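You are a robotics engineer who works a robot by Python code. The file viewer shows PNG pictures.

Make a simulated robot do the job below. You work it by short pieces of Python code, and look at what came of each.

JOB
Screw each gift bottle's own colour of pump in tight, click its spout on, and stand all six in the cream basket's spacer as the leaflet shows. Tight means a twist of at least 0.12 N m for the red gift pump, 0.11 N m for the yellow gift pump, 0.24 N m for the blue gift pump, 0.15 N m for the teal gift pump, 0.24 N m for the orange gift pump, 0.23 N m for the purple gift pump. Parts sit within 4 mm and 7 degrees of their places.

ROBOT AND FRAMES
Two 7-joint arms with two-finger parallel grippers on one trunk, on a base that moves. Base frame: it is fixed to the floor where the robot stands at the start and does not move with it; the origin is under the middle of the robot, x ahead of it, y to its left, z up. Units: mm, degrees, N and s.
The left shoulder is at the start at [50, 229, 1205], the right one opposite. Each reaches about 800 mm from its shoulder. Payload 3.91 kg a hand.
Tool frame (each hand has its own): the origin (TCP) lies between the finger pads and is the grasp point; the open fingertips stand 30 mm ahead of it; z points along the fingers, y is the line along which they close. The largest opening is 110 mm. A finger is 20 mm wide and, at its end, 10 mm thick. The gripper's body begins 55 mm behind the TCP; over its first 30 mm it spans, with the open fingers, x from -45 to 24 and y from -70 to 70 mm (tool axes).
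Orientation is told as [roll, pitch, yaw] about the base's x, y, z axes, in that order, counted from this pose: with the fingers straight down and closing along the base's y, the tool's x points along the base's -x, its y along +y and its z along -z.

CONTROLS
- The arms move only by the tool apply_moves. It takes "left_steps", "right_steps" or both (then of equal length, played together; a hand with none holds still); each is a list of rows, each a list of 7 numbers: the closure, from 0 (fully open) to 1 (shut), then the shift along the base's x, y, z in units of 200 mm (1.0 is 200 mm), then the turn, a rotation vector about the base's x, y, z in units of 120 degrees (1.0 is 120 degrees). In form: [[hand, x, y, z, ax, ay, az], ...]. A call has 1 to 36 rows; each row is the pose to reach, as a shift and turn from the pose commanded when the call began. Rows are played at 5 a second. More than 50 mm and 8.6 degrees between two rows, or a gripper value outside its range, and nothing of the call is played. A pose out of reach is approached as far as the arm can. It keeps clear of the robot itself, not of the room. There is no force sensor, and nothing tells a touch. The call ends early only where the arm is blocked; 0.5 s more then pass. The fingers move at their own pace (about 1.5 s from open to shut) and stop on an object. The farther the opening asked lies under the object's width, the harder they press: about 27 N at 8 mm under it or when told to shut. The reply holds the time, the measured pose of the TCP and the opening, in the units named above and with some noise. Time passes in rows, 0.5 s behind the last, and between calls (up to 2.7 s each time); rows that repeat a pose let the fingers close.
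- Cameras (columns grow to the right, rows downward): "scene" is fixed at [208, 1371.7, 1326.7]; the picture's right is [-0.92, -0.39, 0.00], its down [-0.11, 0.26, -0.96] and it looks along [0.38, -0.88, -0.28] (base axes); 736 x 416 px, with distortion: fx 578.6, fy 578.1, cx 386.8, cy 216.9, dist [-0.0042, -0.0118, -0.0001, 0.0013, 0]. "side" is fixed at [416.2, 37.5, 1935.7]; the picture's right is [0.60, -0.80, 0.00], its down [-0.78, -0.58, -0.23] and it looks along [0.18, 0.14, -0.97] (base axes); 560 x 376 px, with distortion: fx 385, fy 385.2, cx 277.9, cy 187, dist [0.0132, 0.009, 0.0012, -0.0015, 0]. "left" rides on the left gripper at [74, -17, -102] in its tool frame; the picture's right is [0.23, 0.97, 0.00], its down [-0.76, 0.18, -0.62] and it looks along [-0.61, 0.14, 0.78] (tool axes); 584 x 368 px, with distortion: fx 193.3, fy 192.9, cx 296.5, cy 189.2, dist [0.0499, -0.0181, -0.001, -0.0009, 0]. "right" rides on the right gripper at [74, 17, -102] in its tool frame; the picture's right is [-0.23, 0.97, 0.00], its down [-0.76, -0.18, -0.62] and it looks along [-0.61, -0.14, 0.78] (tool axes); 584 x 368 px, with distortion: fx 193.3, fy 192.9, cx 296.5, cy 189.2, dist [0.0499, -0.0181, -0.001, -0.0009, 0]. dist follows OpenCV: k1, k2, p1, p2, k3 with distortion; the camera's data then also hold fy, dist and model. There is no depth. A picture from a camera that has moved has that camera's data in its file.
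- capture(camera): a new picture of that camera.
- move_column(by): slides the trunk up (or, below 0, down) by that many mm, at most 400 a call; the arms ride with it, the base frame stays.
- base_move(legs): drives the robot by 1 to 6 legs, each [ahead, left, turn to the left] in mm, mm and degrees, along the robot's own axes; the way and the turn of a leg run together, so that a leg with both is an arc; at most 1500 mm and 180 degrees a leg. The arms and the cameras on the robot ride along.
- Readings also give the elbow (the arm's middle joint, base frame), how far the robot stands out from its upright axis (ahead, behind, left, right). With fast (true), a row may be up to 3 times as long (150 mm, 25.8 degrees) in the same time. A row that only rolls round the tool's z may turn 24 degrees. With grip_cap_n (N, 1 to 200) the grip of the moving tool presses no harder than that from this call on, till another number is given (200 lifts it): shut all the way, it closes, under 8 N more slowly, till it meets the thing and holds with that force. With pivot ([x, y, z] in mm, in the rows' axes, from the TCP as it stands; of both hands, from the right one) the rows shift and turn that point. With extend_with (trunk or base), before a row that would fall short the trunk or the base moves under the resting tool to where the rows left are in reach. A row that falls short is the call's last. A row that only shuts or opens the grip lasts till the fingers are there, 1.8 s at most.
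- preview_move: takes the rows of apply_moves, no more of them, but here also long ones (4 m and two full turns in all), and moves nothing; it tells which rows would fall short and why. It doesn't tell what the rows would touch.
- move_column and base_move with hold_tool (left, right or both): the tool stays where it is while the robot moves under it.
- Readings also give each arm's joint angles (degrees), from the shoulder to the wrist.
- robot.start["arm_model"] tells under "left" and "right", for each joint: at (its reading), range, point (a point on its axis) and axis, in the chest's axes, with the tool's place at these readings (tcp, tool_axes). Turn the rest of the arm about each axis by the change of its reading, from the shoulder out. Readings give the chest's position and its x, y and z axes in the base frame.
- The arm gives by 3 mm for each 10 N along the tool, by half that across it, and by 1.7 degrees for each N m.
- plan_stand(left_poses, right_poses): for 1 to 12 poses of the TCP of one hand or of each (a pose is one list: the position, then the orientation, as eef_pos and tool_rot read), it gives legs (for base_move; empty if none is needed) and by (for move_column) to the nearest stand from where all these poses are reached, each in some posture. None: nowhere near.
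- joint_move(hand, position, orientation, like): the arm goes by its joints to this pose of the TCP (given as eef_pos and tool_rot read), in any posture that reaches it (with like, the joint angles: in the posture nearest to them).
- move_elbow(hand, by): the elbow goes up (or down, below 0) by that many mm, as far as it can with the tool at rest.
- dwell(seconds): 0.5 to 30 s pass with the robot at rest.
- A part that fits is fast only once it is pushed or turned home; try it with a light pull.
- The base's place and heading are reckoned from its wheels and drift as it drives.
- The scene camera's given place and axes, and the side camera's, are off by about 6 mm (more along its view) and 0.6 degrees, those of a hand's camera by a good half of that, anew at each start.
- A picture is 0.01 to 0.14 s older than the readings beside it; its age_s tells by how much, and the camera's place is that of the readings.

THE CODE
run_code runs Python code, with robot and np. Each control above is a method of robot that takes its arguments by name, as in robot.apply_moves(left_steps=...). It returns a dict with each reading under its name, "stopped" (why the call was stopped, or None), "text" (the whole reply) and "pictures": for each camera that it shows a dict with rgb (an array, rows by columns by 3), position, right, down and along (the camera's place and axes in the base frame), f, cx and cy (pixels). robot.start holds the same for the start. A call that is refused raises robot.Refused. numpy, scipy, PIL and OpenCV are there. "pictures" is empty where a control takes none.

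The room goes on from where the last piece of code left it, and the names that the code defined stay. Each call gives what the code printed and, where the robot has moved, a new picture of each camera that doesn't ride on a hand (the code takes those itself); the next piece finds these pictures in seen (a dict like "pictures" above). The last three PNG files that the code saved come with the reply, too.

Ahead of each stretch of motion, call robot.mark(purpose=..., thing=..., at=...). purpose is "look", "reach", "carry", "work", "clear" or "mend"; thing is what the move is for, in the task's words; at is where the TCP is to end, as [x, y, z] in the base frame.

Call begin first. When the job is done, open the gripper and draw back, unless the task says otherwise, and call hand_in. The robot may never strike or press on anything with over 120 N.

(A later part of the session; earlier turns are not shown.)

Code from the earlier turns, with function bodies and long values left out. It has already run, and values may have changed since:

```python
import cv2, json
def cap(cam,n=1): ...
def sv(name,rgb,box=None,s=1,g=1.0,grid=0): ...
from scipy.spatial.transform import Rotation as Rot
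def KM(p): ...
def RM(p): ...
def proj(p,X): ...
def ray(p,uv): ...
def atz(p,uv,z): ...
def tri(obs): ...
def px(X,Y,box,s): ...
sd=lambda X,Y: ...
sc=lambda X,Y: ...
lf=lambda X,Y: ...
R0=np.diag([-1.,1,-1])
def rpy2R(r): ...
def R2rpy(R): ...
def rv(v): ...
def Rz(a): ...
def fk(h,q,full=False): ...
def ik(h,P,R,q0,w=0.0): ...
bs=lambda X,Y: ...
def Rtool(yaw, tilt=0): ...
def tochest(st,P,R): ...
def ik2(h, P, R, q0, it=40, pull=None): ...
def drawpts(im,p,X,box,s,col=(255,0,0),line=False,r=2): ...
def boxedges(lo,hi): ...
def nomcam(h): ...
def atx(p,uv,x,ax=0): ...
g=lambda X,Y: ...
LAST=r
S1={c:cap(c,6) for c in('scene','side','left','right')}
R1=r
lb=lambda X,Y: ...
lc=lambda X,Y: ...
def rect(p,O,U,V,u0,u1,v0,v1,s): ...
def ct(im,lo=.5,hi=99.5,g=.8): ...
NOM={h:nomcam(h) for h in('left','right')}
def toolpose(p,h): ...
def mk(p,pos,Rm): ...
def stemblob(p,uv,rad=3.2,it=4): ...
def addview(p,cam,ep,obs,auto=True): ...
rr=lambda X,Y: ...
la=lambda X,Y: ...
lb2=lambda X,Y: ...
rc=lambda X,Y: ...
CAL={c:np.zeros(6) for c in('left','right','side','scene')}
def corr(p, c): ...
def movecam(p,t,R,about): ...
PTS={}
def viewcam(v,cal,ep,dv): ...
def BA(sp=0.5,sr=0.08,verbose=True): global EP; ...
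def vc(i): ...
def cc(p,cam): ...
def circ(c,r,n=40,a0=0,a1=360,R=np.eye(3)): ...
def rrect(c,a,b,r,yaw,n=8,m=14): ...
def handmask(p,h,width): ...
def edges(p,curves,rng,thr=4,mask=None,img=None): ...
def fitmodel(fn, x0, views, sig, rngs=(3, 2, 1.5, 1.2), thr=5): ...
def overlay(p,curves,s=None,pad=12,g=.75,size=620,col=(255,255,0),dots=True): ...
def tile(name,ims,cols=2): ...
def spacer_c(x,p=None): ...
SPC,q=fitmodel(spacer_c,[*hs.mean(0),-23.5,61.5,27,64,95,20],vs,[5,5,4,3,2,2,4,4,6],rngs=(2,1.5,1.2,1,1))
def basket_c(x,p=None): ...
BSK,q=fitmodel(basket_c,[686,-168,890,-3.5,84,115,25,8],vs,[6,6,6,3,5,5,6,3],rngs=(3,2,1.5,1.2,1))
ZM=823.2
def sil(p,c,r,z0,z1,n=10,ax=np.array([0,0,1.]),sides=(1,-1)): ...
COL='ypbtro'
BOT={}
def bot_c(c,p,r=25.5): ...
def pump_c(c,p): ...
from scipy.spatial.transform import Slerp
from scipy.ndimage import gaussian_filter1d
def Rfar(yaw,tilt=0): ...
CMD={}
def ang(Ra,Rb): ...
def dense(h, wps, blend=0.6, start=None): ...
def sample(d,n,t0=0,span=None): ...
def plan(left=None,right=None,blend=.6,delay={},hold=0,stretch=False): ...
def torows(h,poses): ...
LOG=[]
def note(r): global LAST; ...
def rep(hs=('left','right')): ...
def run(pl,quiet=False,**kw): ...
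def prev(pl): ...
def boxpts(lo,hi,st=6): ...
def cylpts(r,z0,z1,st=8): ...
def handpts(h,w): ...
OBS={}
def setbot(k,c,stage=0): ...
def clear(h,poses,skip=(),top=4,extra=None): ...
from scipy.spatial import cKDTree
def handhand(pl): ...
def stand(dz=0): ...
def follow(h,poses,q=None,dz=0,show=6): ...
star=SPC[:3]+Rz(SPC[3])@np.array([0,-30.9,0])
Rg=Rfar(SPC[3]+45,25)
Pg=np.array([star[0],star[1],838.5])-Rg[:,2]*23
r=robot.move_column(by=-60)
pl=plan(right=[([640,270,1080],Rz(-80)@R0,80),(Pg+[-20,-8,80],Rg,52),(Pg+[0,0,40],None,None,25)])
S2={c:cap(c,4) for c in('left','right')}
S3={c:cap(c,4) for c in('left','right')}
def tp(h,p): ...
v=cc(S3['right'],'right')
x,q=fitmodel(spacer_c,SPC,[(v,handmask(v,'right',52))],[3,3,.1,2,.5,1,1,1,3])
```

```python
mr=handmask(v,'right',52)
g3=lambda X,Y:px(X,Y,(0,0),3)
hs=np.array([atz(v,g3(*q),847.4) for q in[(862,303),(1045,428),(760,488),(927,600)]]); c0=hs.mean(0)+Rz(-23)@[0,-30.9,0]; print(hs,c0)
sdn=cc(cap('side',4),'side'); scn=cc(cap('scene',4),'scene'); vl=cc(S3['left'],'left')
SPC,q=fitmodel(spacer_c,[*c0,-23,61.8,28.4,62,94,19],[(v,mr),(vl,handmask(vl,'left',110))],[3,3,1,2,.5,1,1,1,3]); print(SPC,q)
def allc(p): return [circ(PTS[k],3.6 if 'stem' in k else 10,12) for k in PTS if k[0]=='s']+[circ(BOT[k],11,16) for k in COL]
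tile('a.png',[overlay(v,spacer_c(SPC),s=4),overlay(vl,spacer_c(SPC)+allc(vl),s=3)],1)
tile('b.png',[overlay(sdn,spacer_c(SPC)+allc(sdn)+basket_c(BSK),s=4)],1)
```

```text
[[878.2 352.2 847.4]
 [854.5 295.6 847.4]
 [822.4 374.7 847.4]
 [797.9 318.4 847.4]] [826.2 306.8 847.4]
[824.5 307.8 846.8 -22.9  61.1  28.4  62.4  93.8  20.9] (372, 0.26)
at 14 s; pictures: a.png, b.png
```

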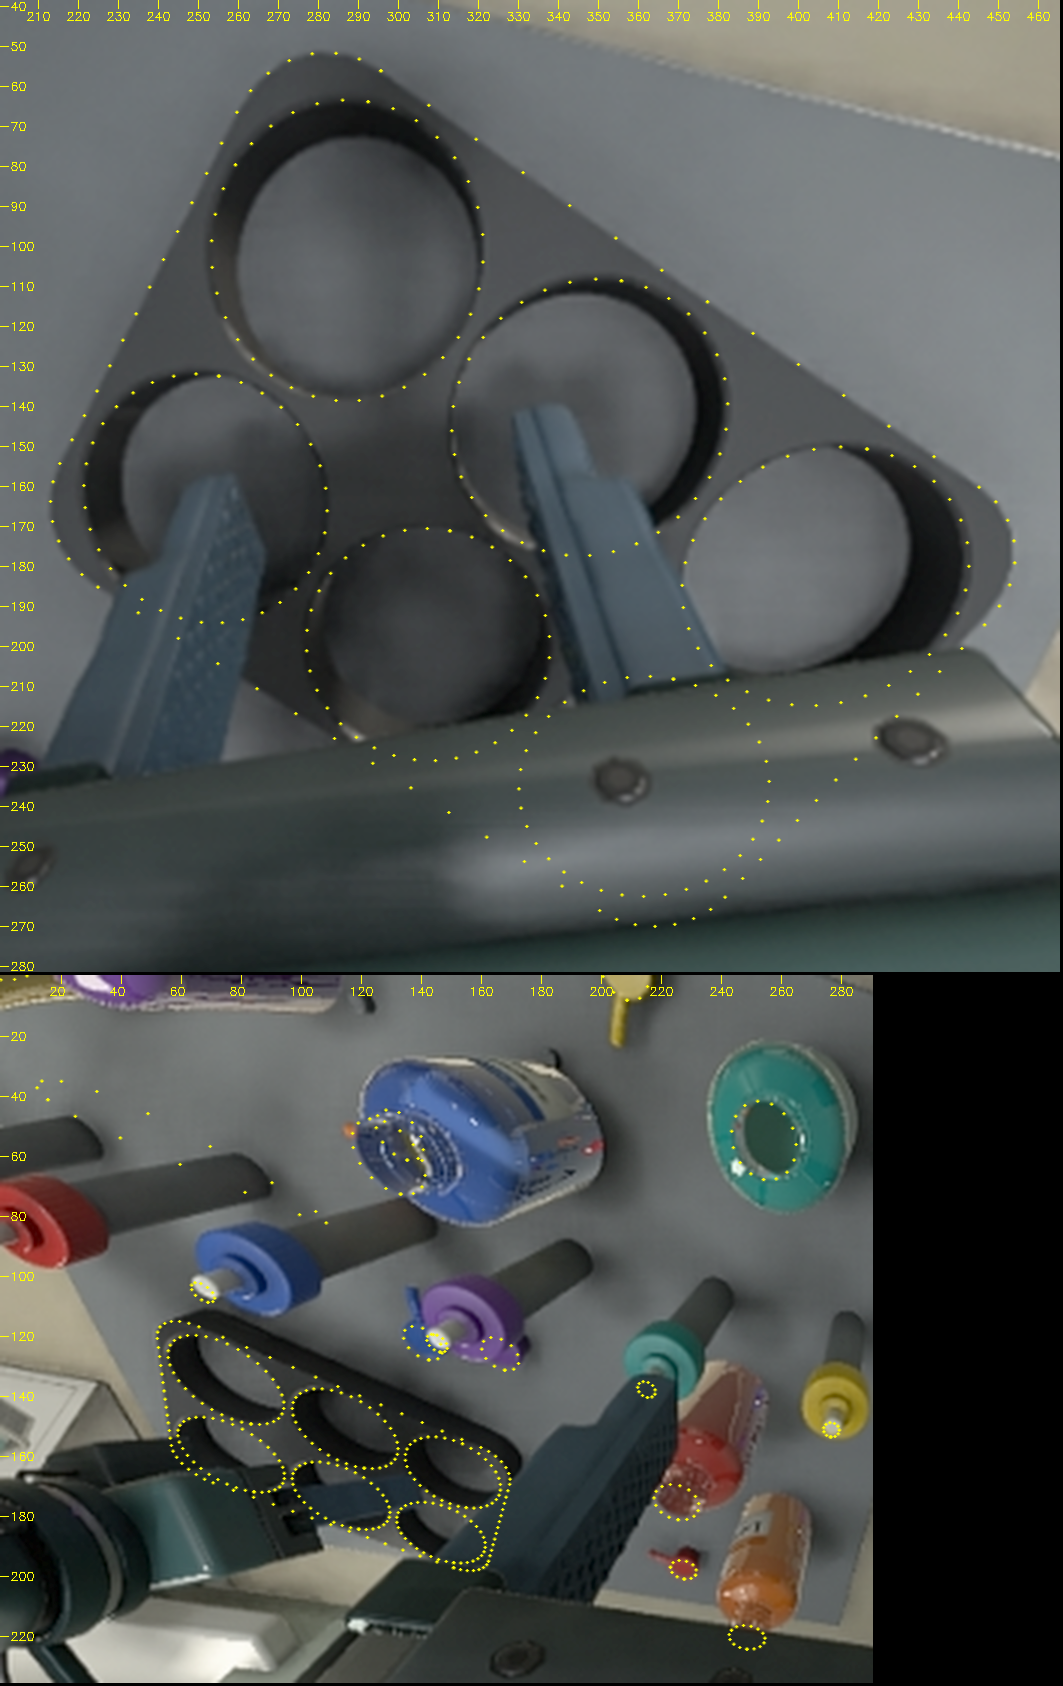

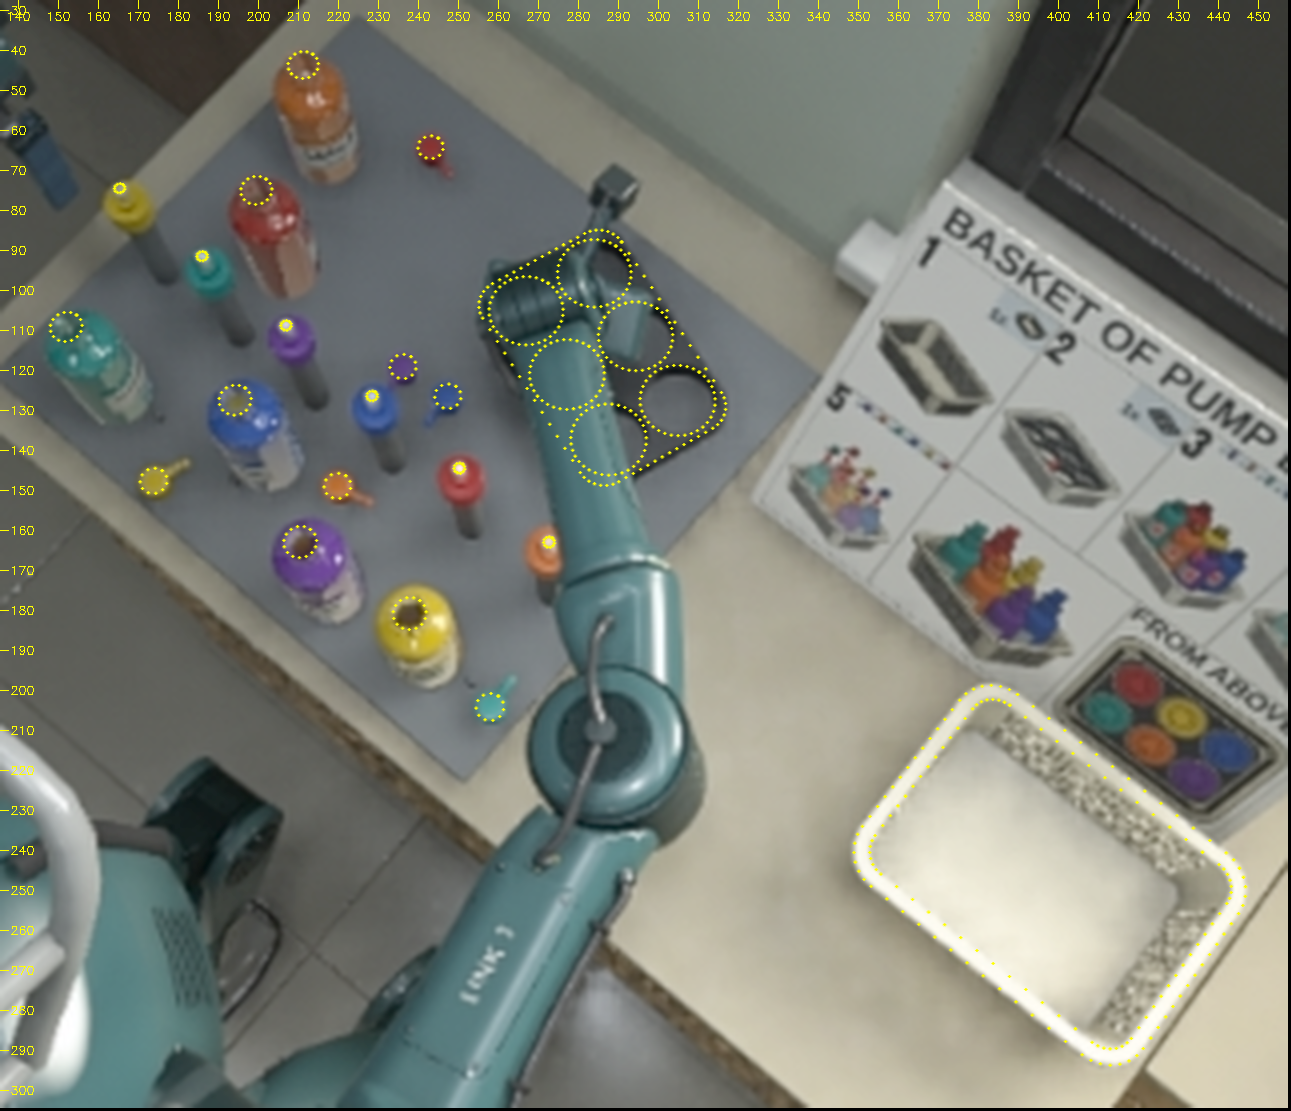

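```python
for S in(S1,S2,S3): print([toolpose(S[h],h)[0] for h in('left','right')])
SPC,q=fitmodel(spacer_c,SPC,[(v,mr)],[3,3,.5,2,.2,1,1,1,3]); print(SPC,q)
CMD['right'][0]=toolpose(S3['right'],'right')[0]
star=SPC[:3]+Rz(SPC[3])@np.array([0,SPC[4]/2,0]); Pg=np.array([star[0],star[1],838.5])-Rg[:,2]*23; print(Pg)
robot.mark(purpose='reach',thing='spacer',at=Pg.tolist())
pl=plan(right=[(Pg+[0,0,22],None,None,20),(Pg,None,None,14)]); prev(pl); clear('right',pl['right'])
run(pl)
p=cap('right',2); v=cc(p,'right'); tp('right',p)
x,q=fitmodel(spacer_c,SPC,[(v,handmask(v,'right',52))],[3,3,.5,2,.2,1,1,1,3]); print(x,q)
tile('a.png',[overlay(v,spacer_c(x),s=3)],1)
```

```text
[array([ 635.8,  648.3, 1154.5]), array([ 540.3,  234.6, 1188.7])]
[array([ 634. ,  648.4, 1093.7]), array([ 540. ,  234.4, 1129.2])]
[array([ 634.2,  648.4, 1093.2]), array([822.1, 329.9, 896.7])]
[824.7 308.1 846.4 -22.9  61.   28.4  62.5  93.4  20.6] (183, 0.2)
[827.6 332.6 859.3]
right 5 rows: every row is in reach
right clearance [('table', (4.7, 'finger', 4)), ('pump_r', (56.1, 'body', 4)), ('hold_r', (61.4, 'body', 4)), ('sp_b', (64.2, 'body', 4))]
right [825.8 334.  860.6] err [-1.8  1.4  1.3] [-0.01, -0.22, 0.21] w 52.2 q [  83.1  -10.1 -106.2   38.3  -94.1   52.5   27.6] el [531.0, 114.0, 1105.5]
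t 15.2 chest [191.2, 292.0, 1147.1] stopped None
right cam-tool [826.  333.5 860. ] minus cmd [-1.6  0.9  0.7] [0.04, -0.12, 0.16]
[823.2 307.9 846.5 -22.9  61.   28.   62.5  93.3  20.5] (163, 0.16)
at 15 s; pictures: scene, side, a.png
```

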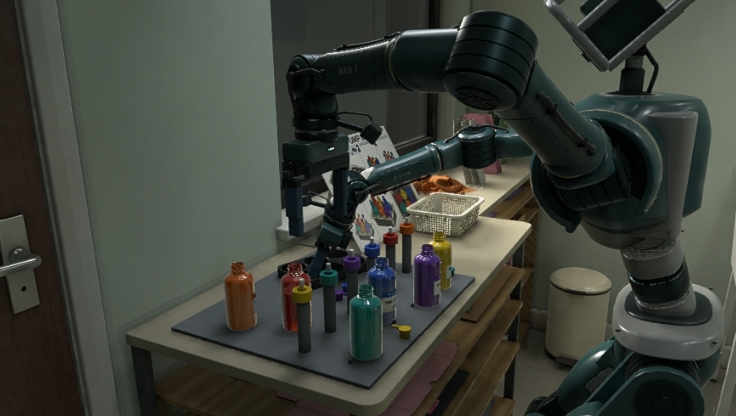

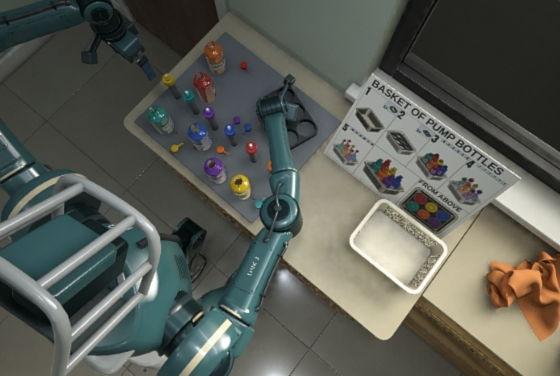

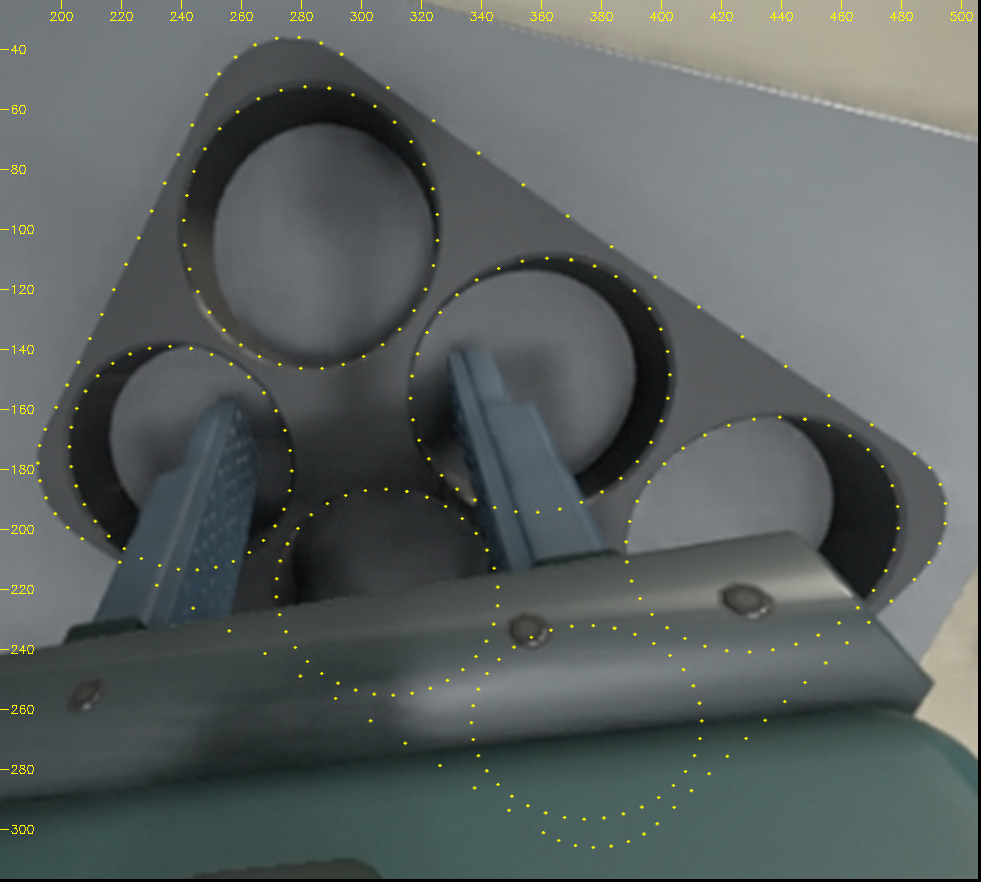

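```python
def grip(h,w,**kw):
    return run({h:[(CMD[h][0],CMD[h][1],w)]},**kw)
def hc(p,h,P=None,R=None):
    # calibrated hand camera at the commanded (or given) tool pose
    P=CMD[h][0] if P is None else P; R=CMD[h][1] if R is None else R
    n=corr(NOM[h],CAL[h]); return mk(p,P+R@n['position'],RM(n)@R.T)
grip('right',20)
p=cap('right',2); v=hc(p,'right')
def spacer6(x,p=None):
    R=Rz(x[3])@rv([x[4],x[5],0]); return [np.array(x[:3])+c@R.T for c in spacer_c([0,0,0,0,61,28.2,62.5,93.4,20.5])]
x,q=fitmodel(spacer6,[*SPC[:4],0,0],[(v,handmask(v,'right',36))],[3,3,2,2,2,2],rngs=(4,3,2,1.5)); print(x,q)
tile('a.png',[overlay(v,spacer6(x),s=3)],1)
```

```text
right [826.3 333.2 860.8] err [-1.3  0.6  1.5] [0.08, -0.19, 0.15] w 34.7 q [  83.2  -10.  -106.2   38.3  -94.1   52.5   27.5] el [531.0, 114.0, 1105.5]
t 16.0 chest [191.1, 292.0, 1147.1] stopped None
[823.4 307.6 845.5 -22.8  -0.3   0.6] (159, 0.21)
at 16 s; pictures: scene, side, a.png
```

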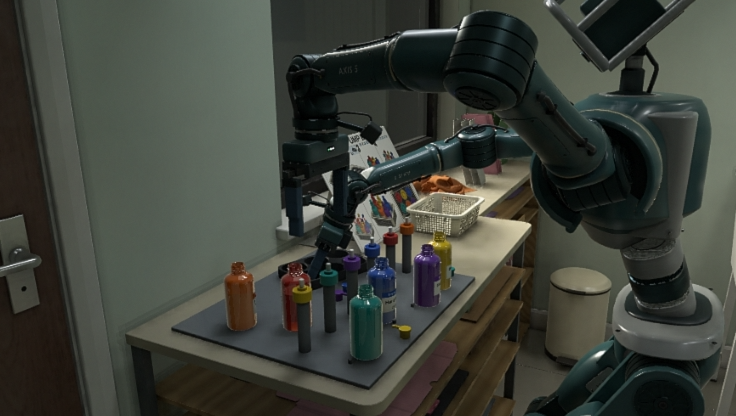

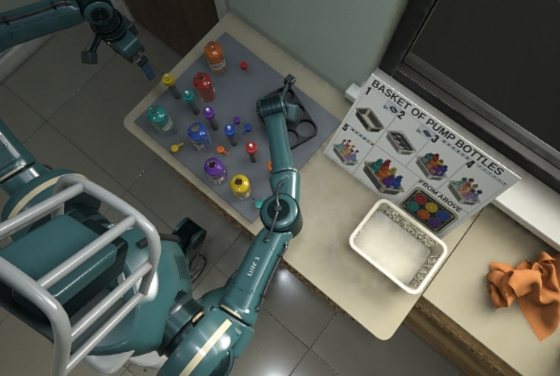

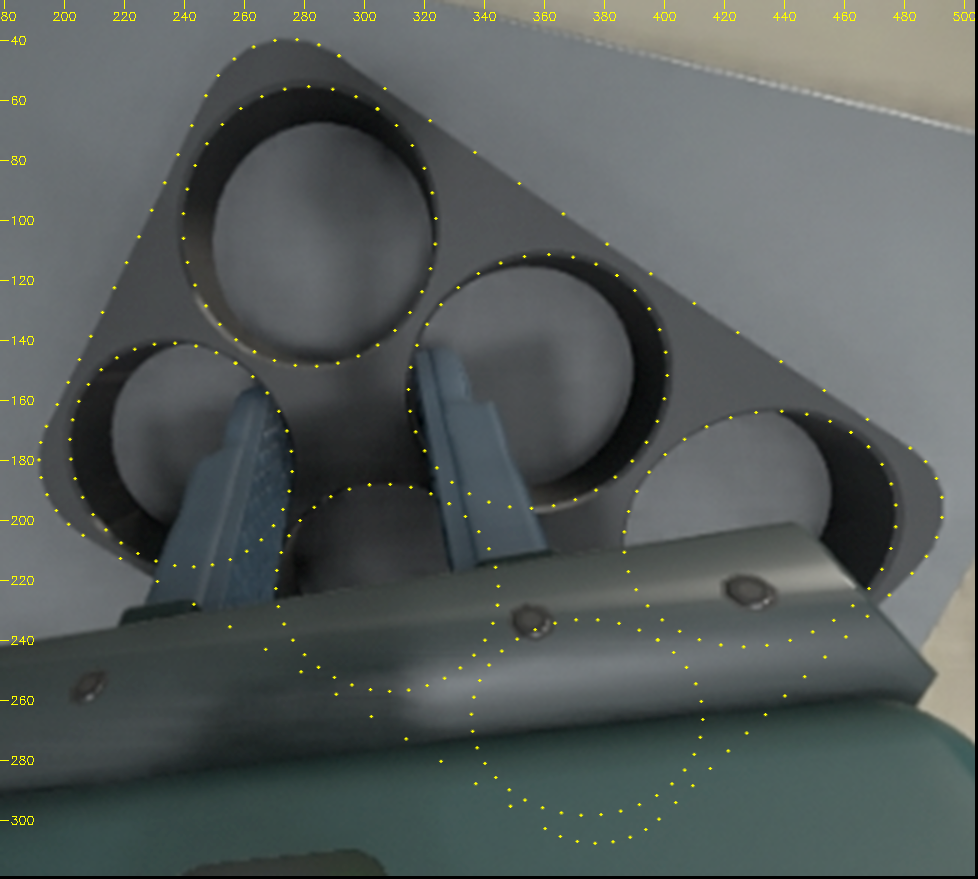

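```python
Pc,Rc,_=CMD['right']; Rs=Rz(x[3]); inP=Rc.T@(np.array(x[:3])-Pc); inR=Rc.T@Rs
def toolfor(Po,Ro,inP,inR): R=Ro@inR.T; return np.array(Po,float)-R@inP,R
load=np.vstack([rrect([0,0,z],62.5,93.4,20,0,6,20) for z in(0,-23)])@inR.T+inP
Pb,Rb=toolfor([BSK[0],BSK[1],925],Rz(BSK[3]),inP,inR)
robot.mark(purpose='carry',thing='spacer',at=(Pb-[0,0,80]).tolist())
pl=plan(right=[(Pc+[0,0,30],None,None,25),(Pc+[-25,-15,150],None),([Pb[0]+10,Pb[1]+40,Pc[2]+140],Rb),(Pb,Rb,None,25)],blend=.8)
clear('right',pl['right'],extra=load,top=6); prev(pl)
run(pl)
p=cap('right',3); v=hc(p,'right'); tp('right',p)
Pc,Rc,_=CMD['right']; x0=[*(Pc+Rc@inP),BSK[3],0,0]
x,q=fitmodel(spacer6,x0,[(v,handmask(v,'right',36))],[3,3,2,2,2,2],rngs=(4,3,2,1.5)); print(np.array(x0),x,q)
sdn=cc(cap('side',4),'side'); scn=cc(cap('scene',4),'scene')
tile('a.png',[overlay(v,spacer6(x)+basket_c(BSK),s=3,col=(255,0,0))],1)
tile('b.png',[overlay(a,spacer6(x)+basket_c(BSK),s=7,col=(255,0,0)) for a in(sdn,scn)],2)
```

```text
right clearance [('table', (1.3, 'load', 0)), ('basket', (17.9, 'load', 19)), ('sp_b', (42.2, 'load', 1)), ('pump_o', (46.0, 'load', 5)), ('leaflet', (48.0, 'load', 9)), ('hold_o', (51.4, 'load', 5))]
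right 20 rows: every row is in reach
right [ 679.9 -142.   940.8] err [-1.5 -0.4  2. ] [-0.2, -0.18, -0.13] w 34.8 q [ 92.5  71.4 -99.6  87.  -75.   61.5 -34.6] el [322.0, -233.4, 1149.2]
t 20.4 chest [190.9, 292.1, 1147.6] stopped None
right cam-tool [ 679.5 -141.2  940.7] minus cmd [-1.9  0.4  1.8] [-0.19, -0.04, -0.0]
[ 685.9 -166.5  925.    -3.     0.     0. ] [ 685.9 -166.5  924.8   -3.1   -0.3    0.5] (145, 0.21)
at 20 s; pictures: scene, side, a.png, b.png
```

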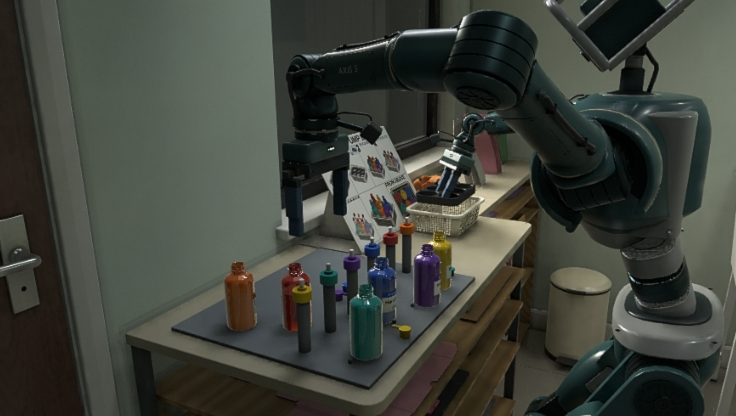

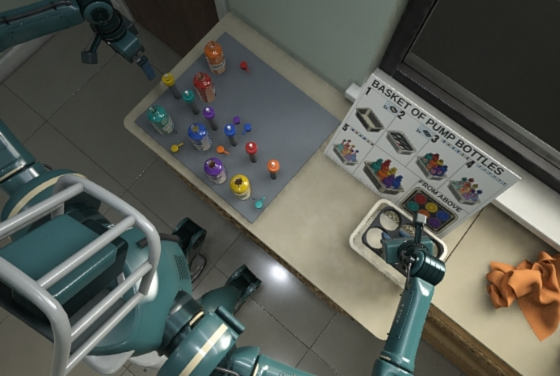

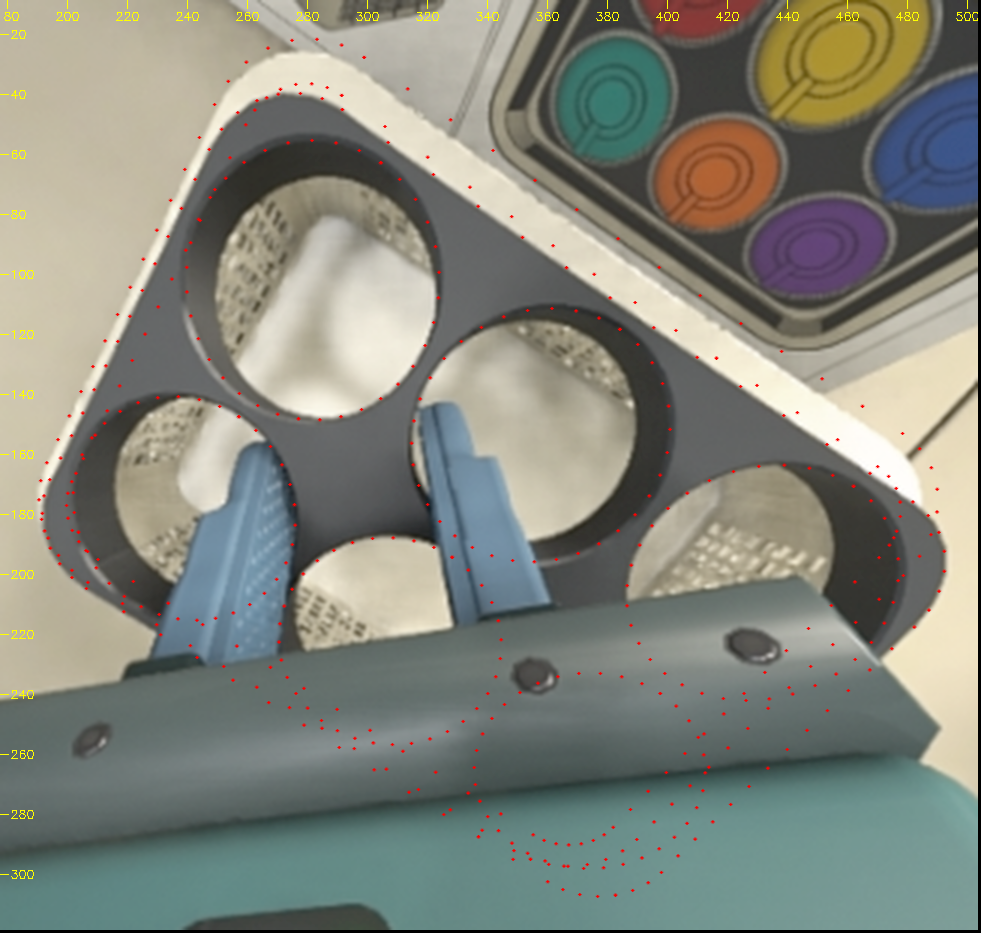

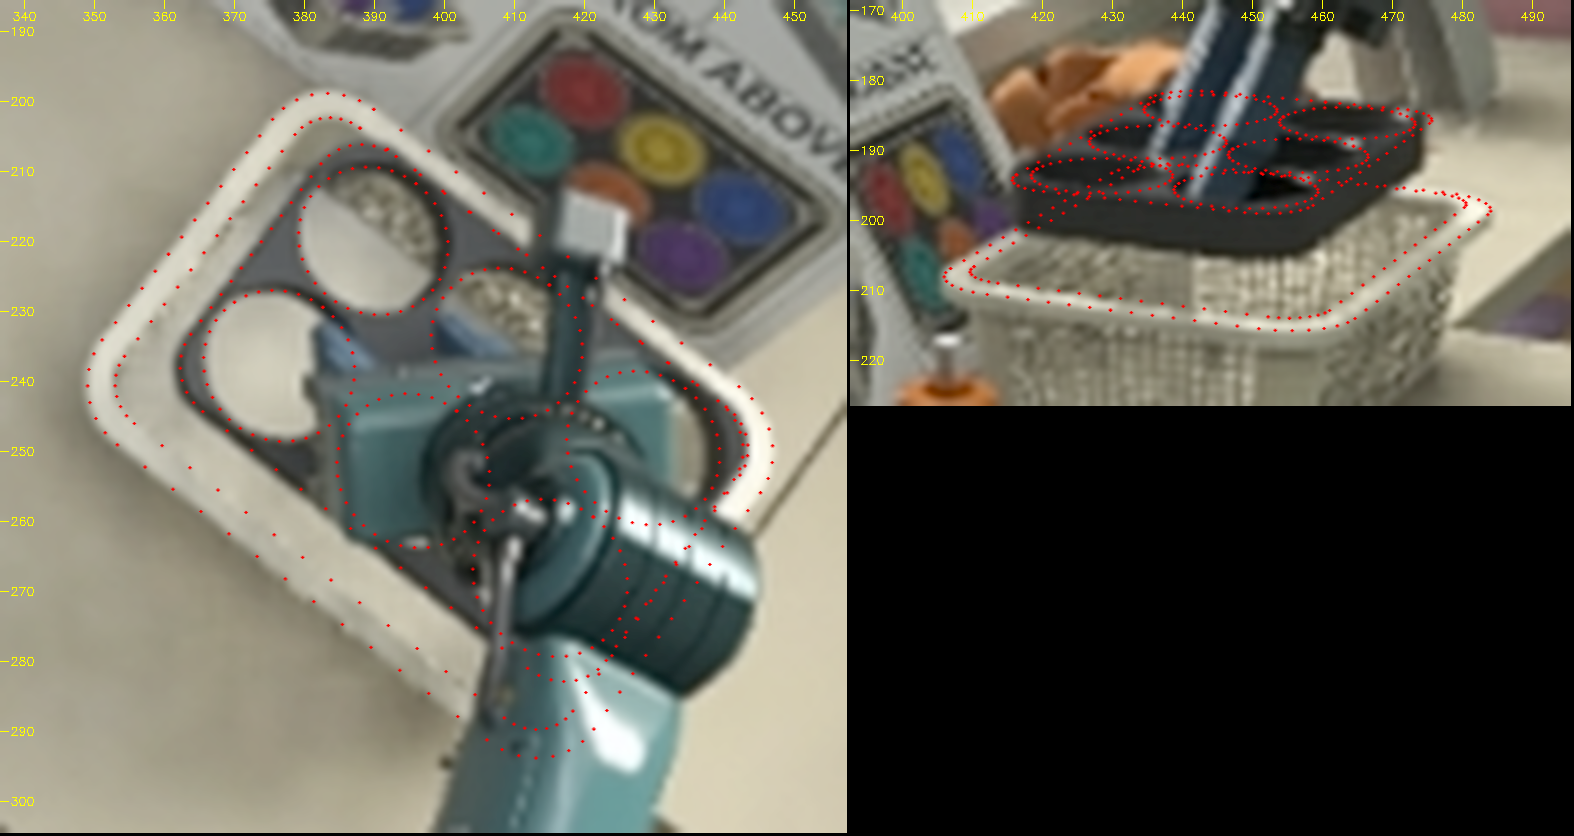

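```python
xs=x.copy(); vB=v
def spmask(v,xs):
    m=np.zeros(v['rgb'].shape[:2],np.uint8); C=spacer6(xs); dz=np.array([0,0,23.])
    cv2.fillConvexPoly(m,cv2.convexHull(proj(v,np.vstack([C[6],C[6]-dz])).round().astype(np.int32)),1)
    for c in C[:6]:
        a=np.zeros_like(m);b=np.zeros_like(m); cv2.fillPoly(a,[proj(v,c).round().astype(np.int32)],1); cv2.fillPoly(b,[proj(v,c-dz).round().astype(np.int32)],1); m[(a&b)>0]=0
    return cv2.dilate(m,np.ones((5,5),np.uint8))>0
mB=spmask(v,xs)|handmask(v,'right',36)
def floor_c(x,p=None): return [rrect([x[0],x[1],x[2]],x[4],x[5],x[6],x[3],8,30)]
x0=[*BSK[:2],822,BSK[3],66,97,12]
tile('a.png',[overlay(v,floor_c(x0)+basket_c(BSK),s=4,col=(255,0,0),g=1.2)],1)
tile('b.png',[overlay(a,floor_c(x0),s=7,col=(255,0,0),g=1.2) for a in(vc(0),vc(2),vc(3),vc(5))],2)
for z in(882,885,887.6): 
    print(z,[ (Rz(3)@(atz(v,uv,z)-[*BSK[:2],0]))[:2] for uv in[(320,45),(380,88),(440,132),(470,154),(245,60),(225,105),(205,145)]])
```

```text
882 [array([85.4, 66.9]), array([85.2,  8.5]), array([ 83.5, -52.8]), array([ 82.5, -84.1]), array([ 45.3, 114.2]), array([  5.4, 113.4]), array([-36.2, 114.1])]
885 [array([84.4, 66.3]), array([84.2,  8.8]), array([ 82.6, -51.4]), array([ 81.5, -82.2]), array([ 45. , 112.7]), array([  5.8, 112. ]), array([-35.2, 112.7])]
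887.6 [array([83.5, 65.7]), array([83.3,  9.1]), array([ 81.7, -50.3]), array([ 80.7, -80.6]), array([ 44.7, 111.5]), array([  6. , 110.8]), array([-34.3, 111.5])]
at 20 s; pictures: a.png, b.png
```

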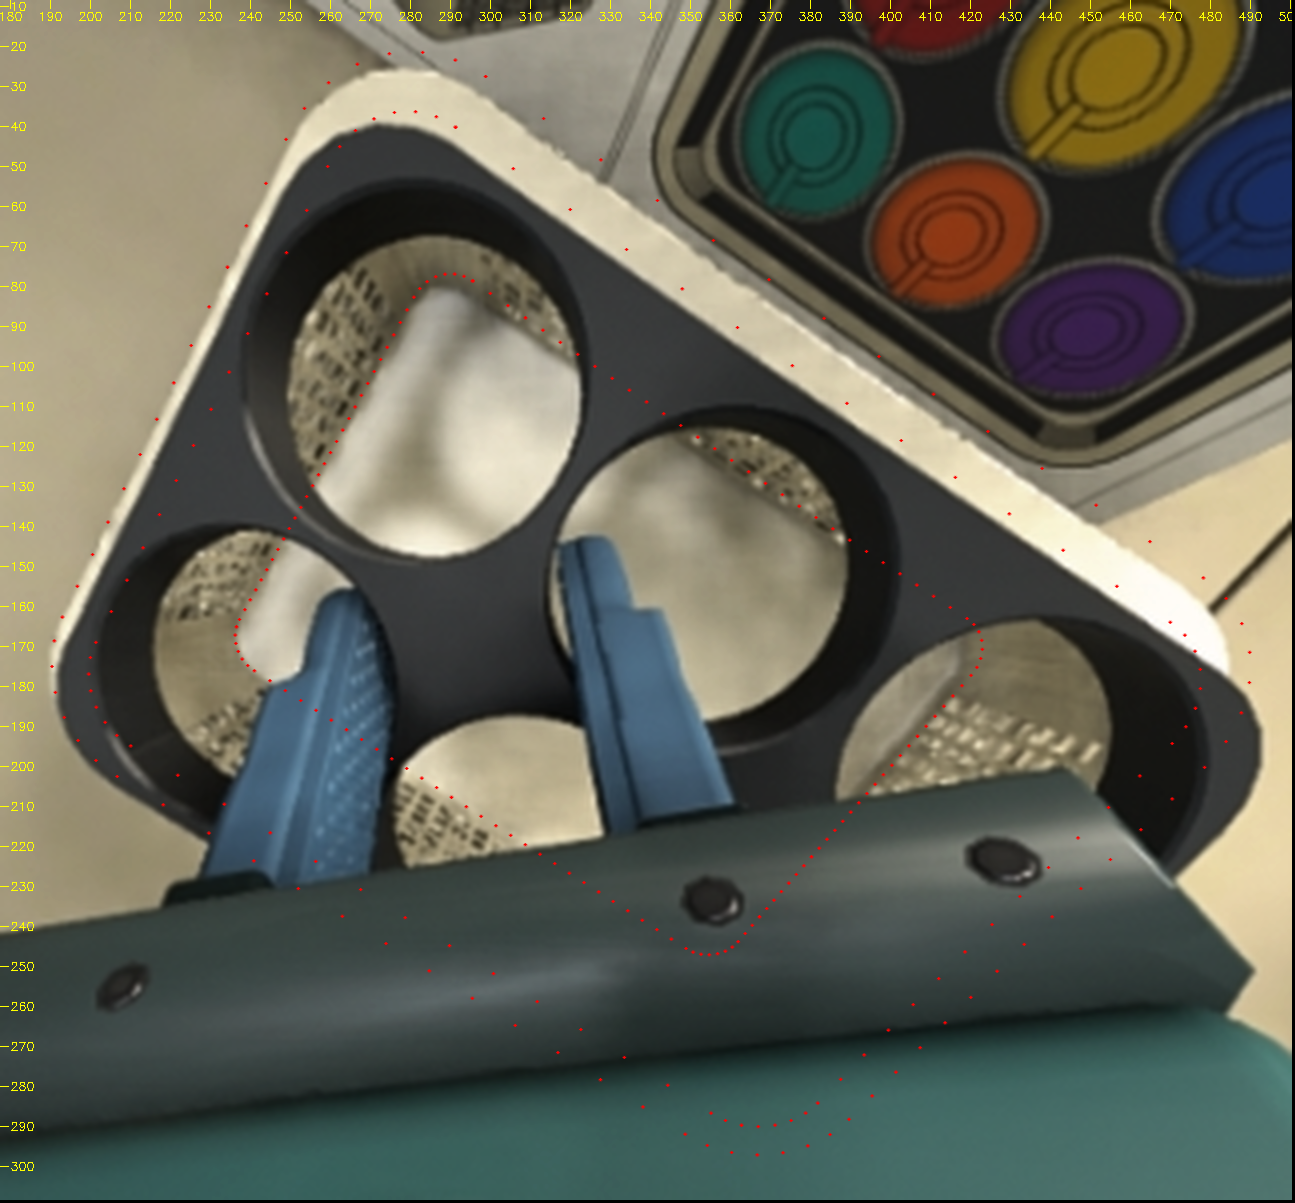

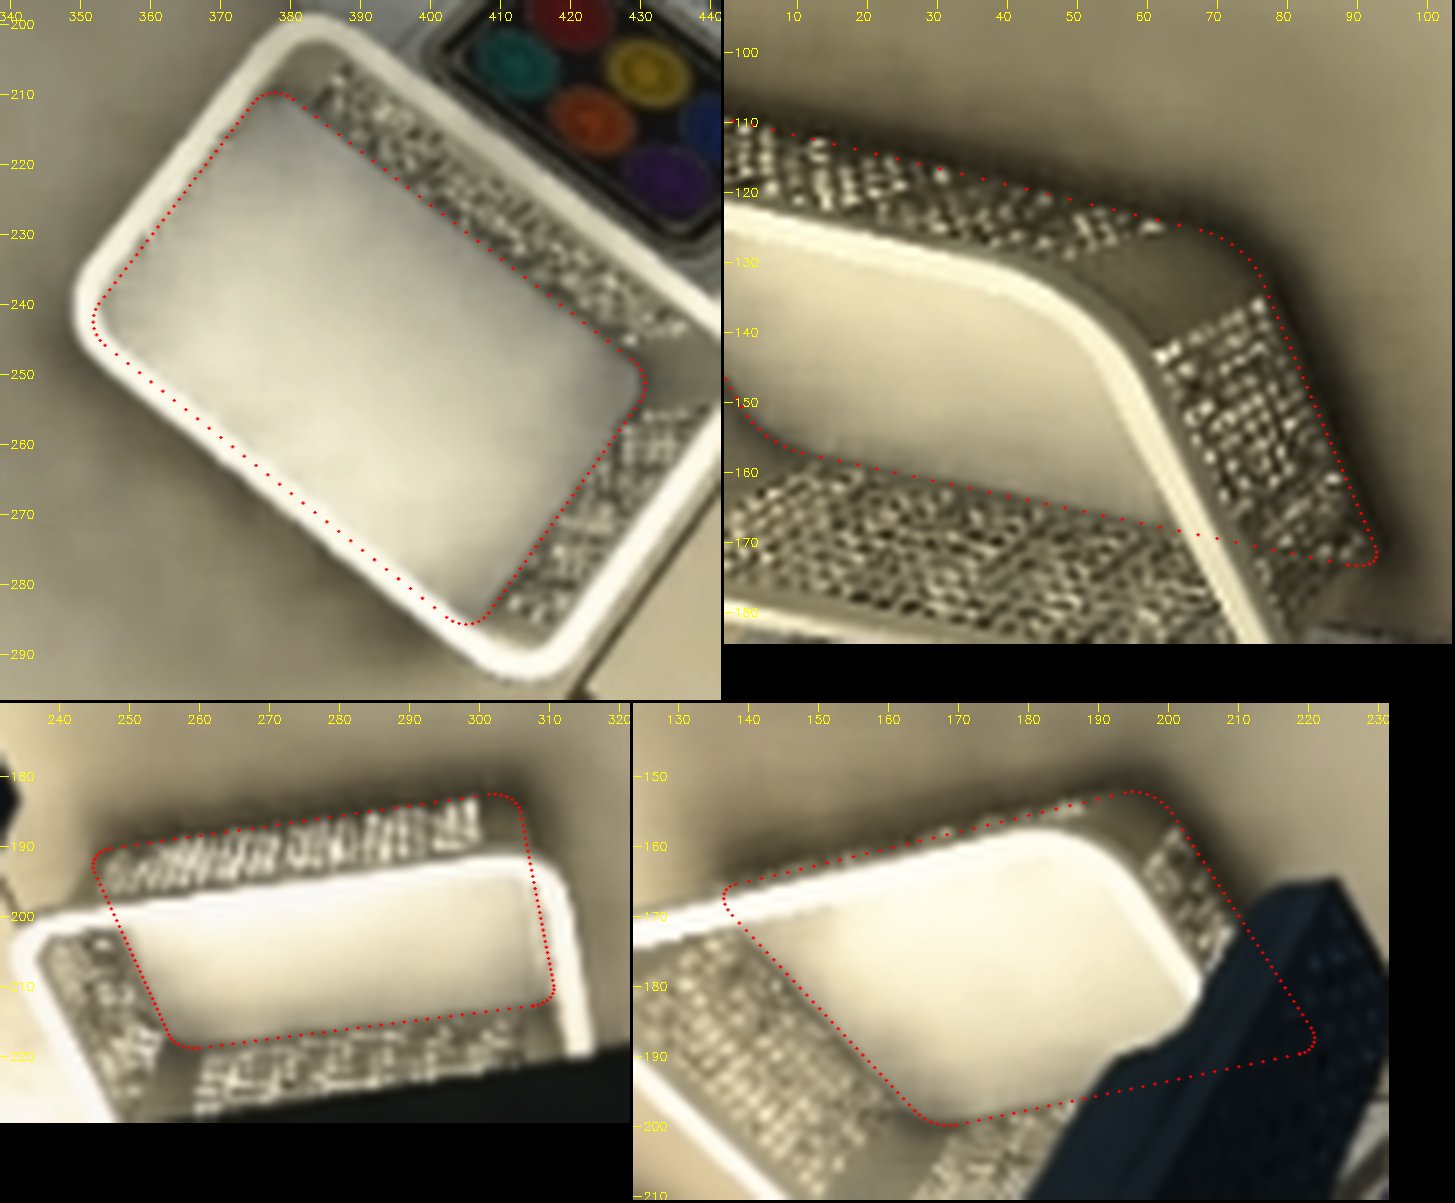

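```python
g4=lambda X,Y:(X,Y)
gray=cv2.GaussianBlur(v['rgb'].astype(float).mean(2),(0,0),.8)
FL,q=fitmodel(floor_c,[684.5,-165.5,820,-3.3,65,96,14],[(v,mB,gray)],[3,3,1.5,1.5,2,2,4],rngs=(2.5,2,1.5,1.5),thr=3); print(FL,q)
tile('a.png',[overlay(v,floor_c(FL),s=6,col=(255,0,0),g=1.2)],1)
x2,q=fitmodel(spacer6,xs,[(sdn,None),(scn,None)],[2,2,2,1,.3,.3],rngs=(1.2,1,1)); print('spacer by fixed cams',x2,q)
```

```text
[ 683.1 -165.3  819.8   -3.2   64.6   95.4   12.6] (70, 0.14)
spacer by fixed cams [ 687.1 -165.9  927.1   -2.8   -0.2   -0.6] (483, 0.45)
at 20 s; pictures: a.png
```

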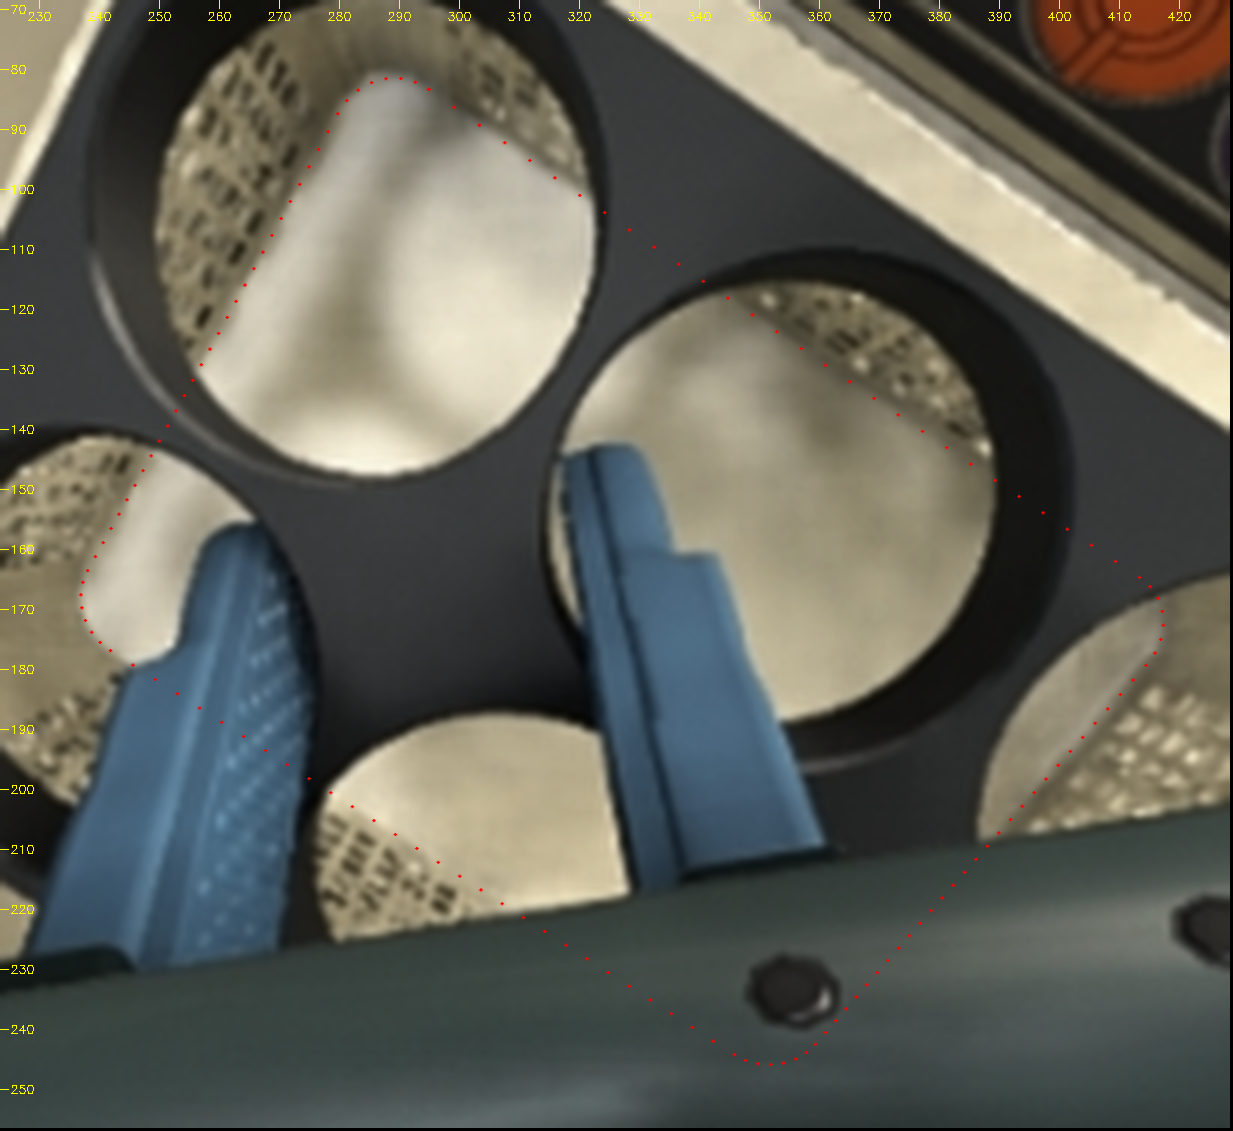

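```python
P1,Rb1=toolfor([683.6,-165.8,890],Rz(-3.1),inP,inR); P2,_=toolfor([683.6,-165.8,852],Rz(-3.1),inP,inR); P3,_=toolfor([683.6,-165.8,843.5],Rz(-3.1),inP,inR)
robot.mark(purpose='carry',thing='spacer',at=P3.tolist())
pl=plan(right=[(P1,Rb1,None,22),(P2,None,None,16),(P3,None,None,6)]); clear('right',pl['right'],skip=('table',))
run(pl)
p=cap('right',3); v=hc(p,'right'); tp('right',p)
x,q=fitmodel(spacer6,[683.6,-165.8,843.5,-3.1,0,0],[(v,handmask(v,'right',36))],[3,3,2,2,2,2],rngs=(4,3,2,1.5)); print(x,q)
tile('a.png',[overlay(v,spacer6(x)+basket_c(BSK),s=3,col=(255,0,0))],1)
```

```text
right clearance [('basket', (6.2, 'body', 7)), ('leaflet', (73.7, 'finger', 7))]
right [ 677.  -140.9  861.1] err [-2.1  0.   3.8] [-0.14, -0.12, -0.03] w 34.8 q [  87.8   69.  -107.4   84.5  -72.9   49.8  -38.5] el [336.6, -232.8, 1131.6]
t 22.2 chest [192.5, 292.5, 1143.3] stopped None
right cam-tool [ 677.4 -139.9  860.4] minus cmd [-1.7  1.   3. ] [-0.22, -0.01, 0.13]
[ 683.7 -165.7  843.5   -3.2   -0.4    0.7] (138, 0.27)
at 22 s; pictures: scene, side, a.png
```

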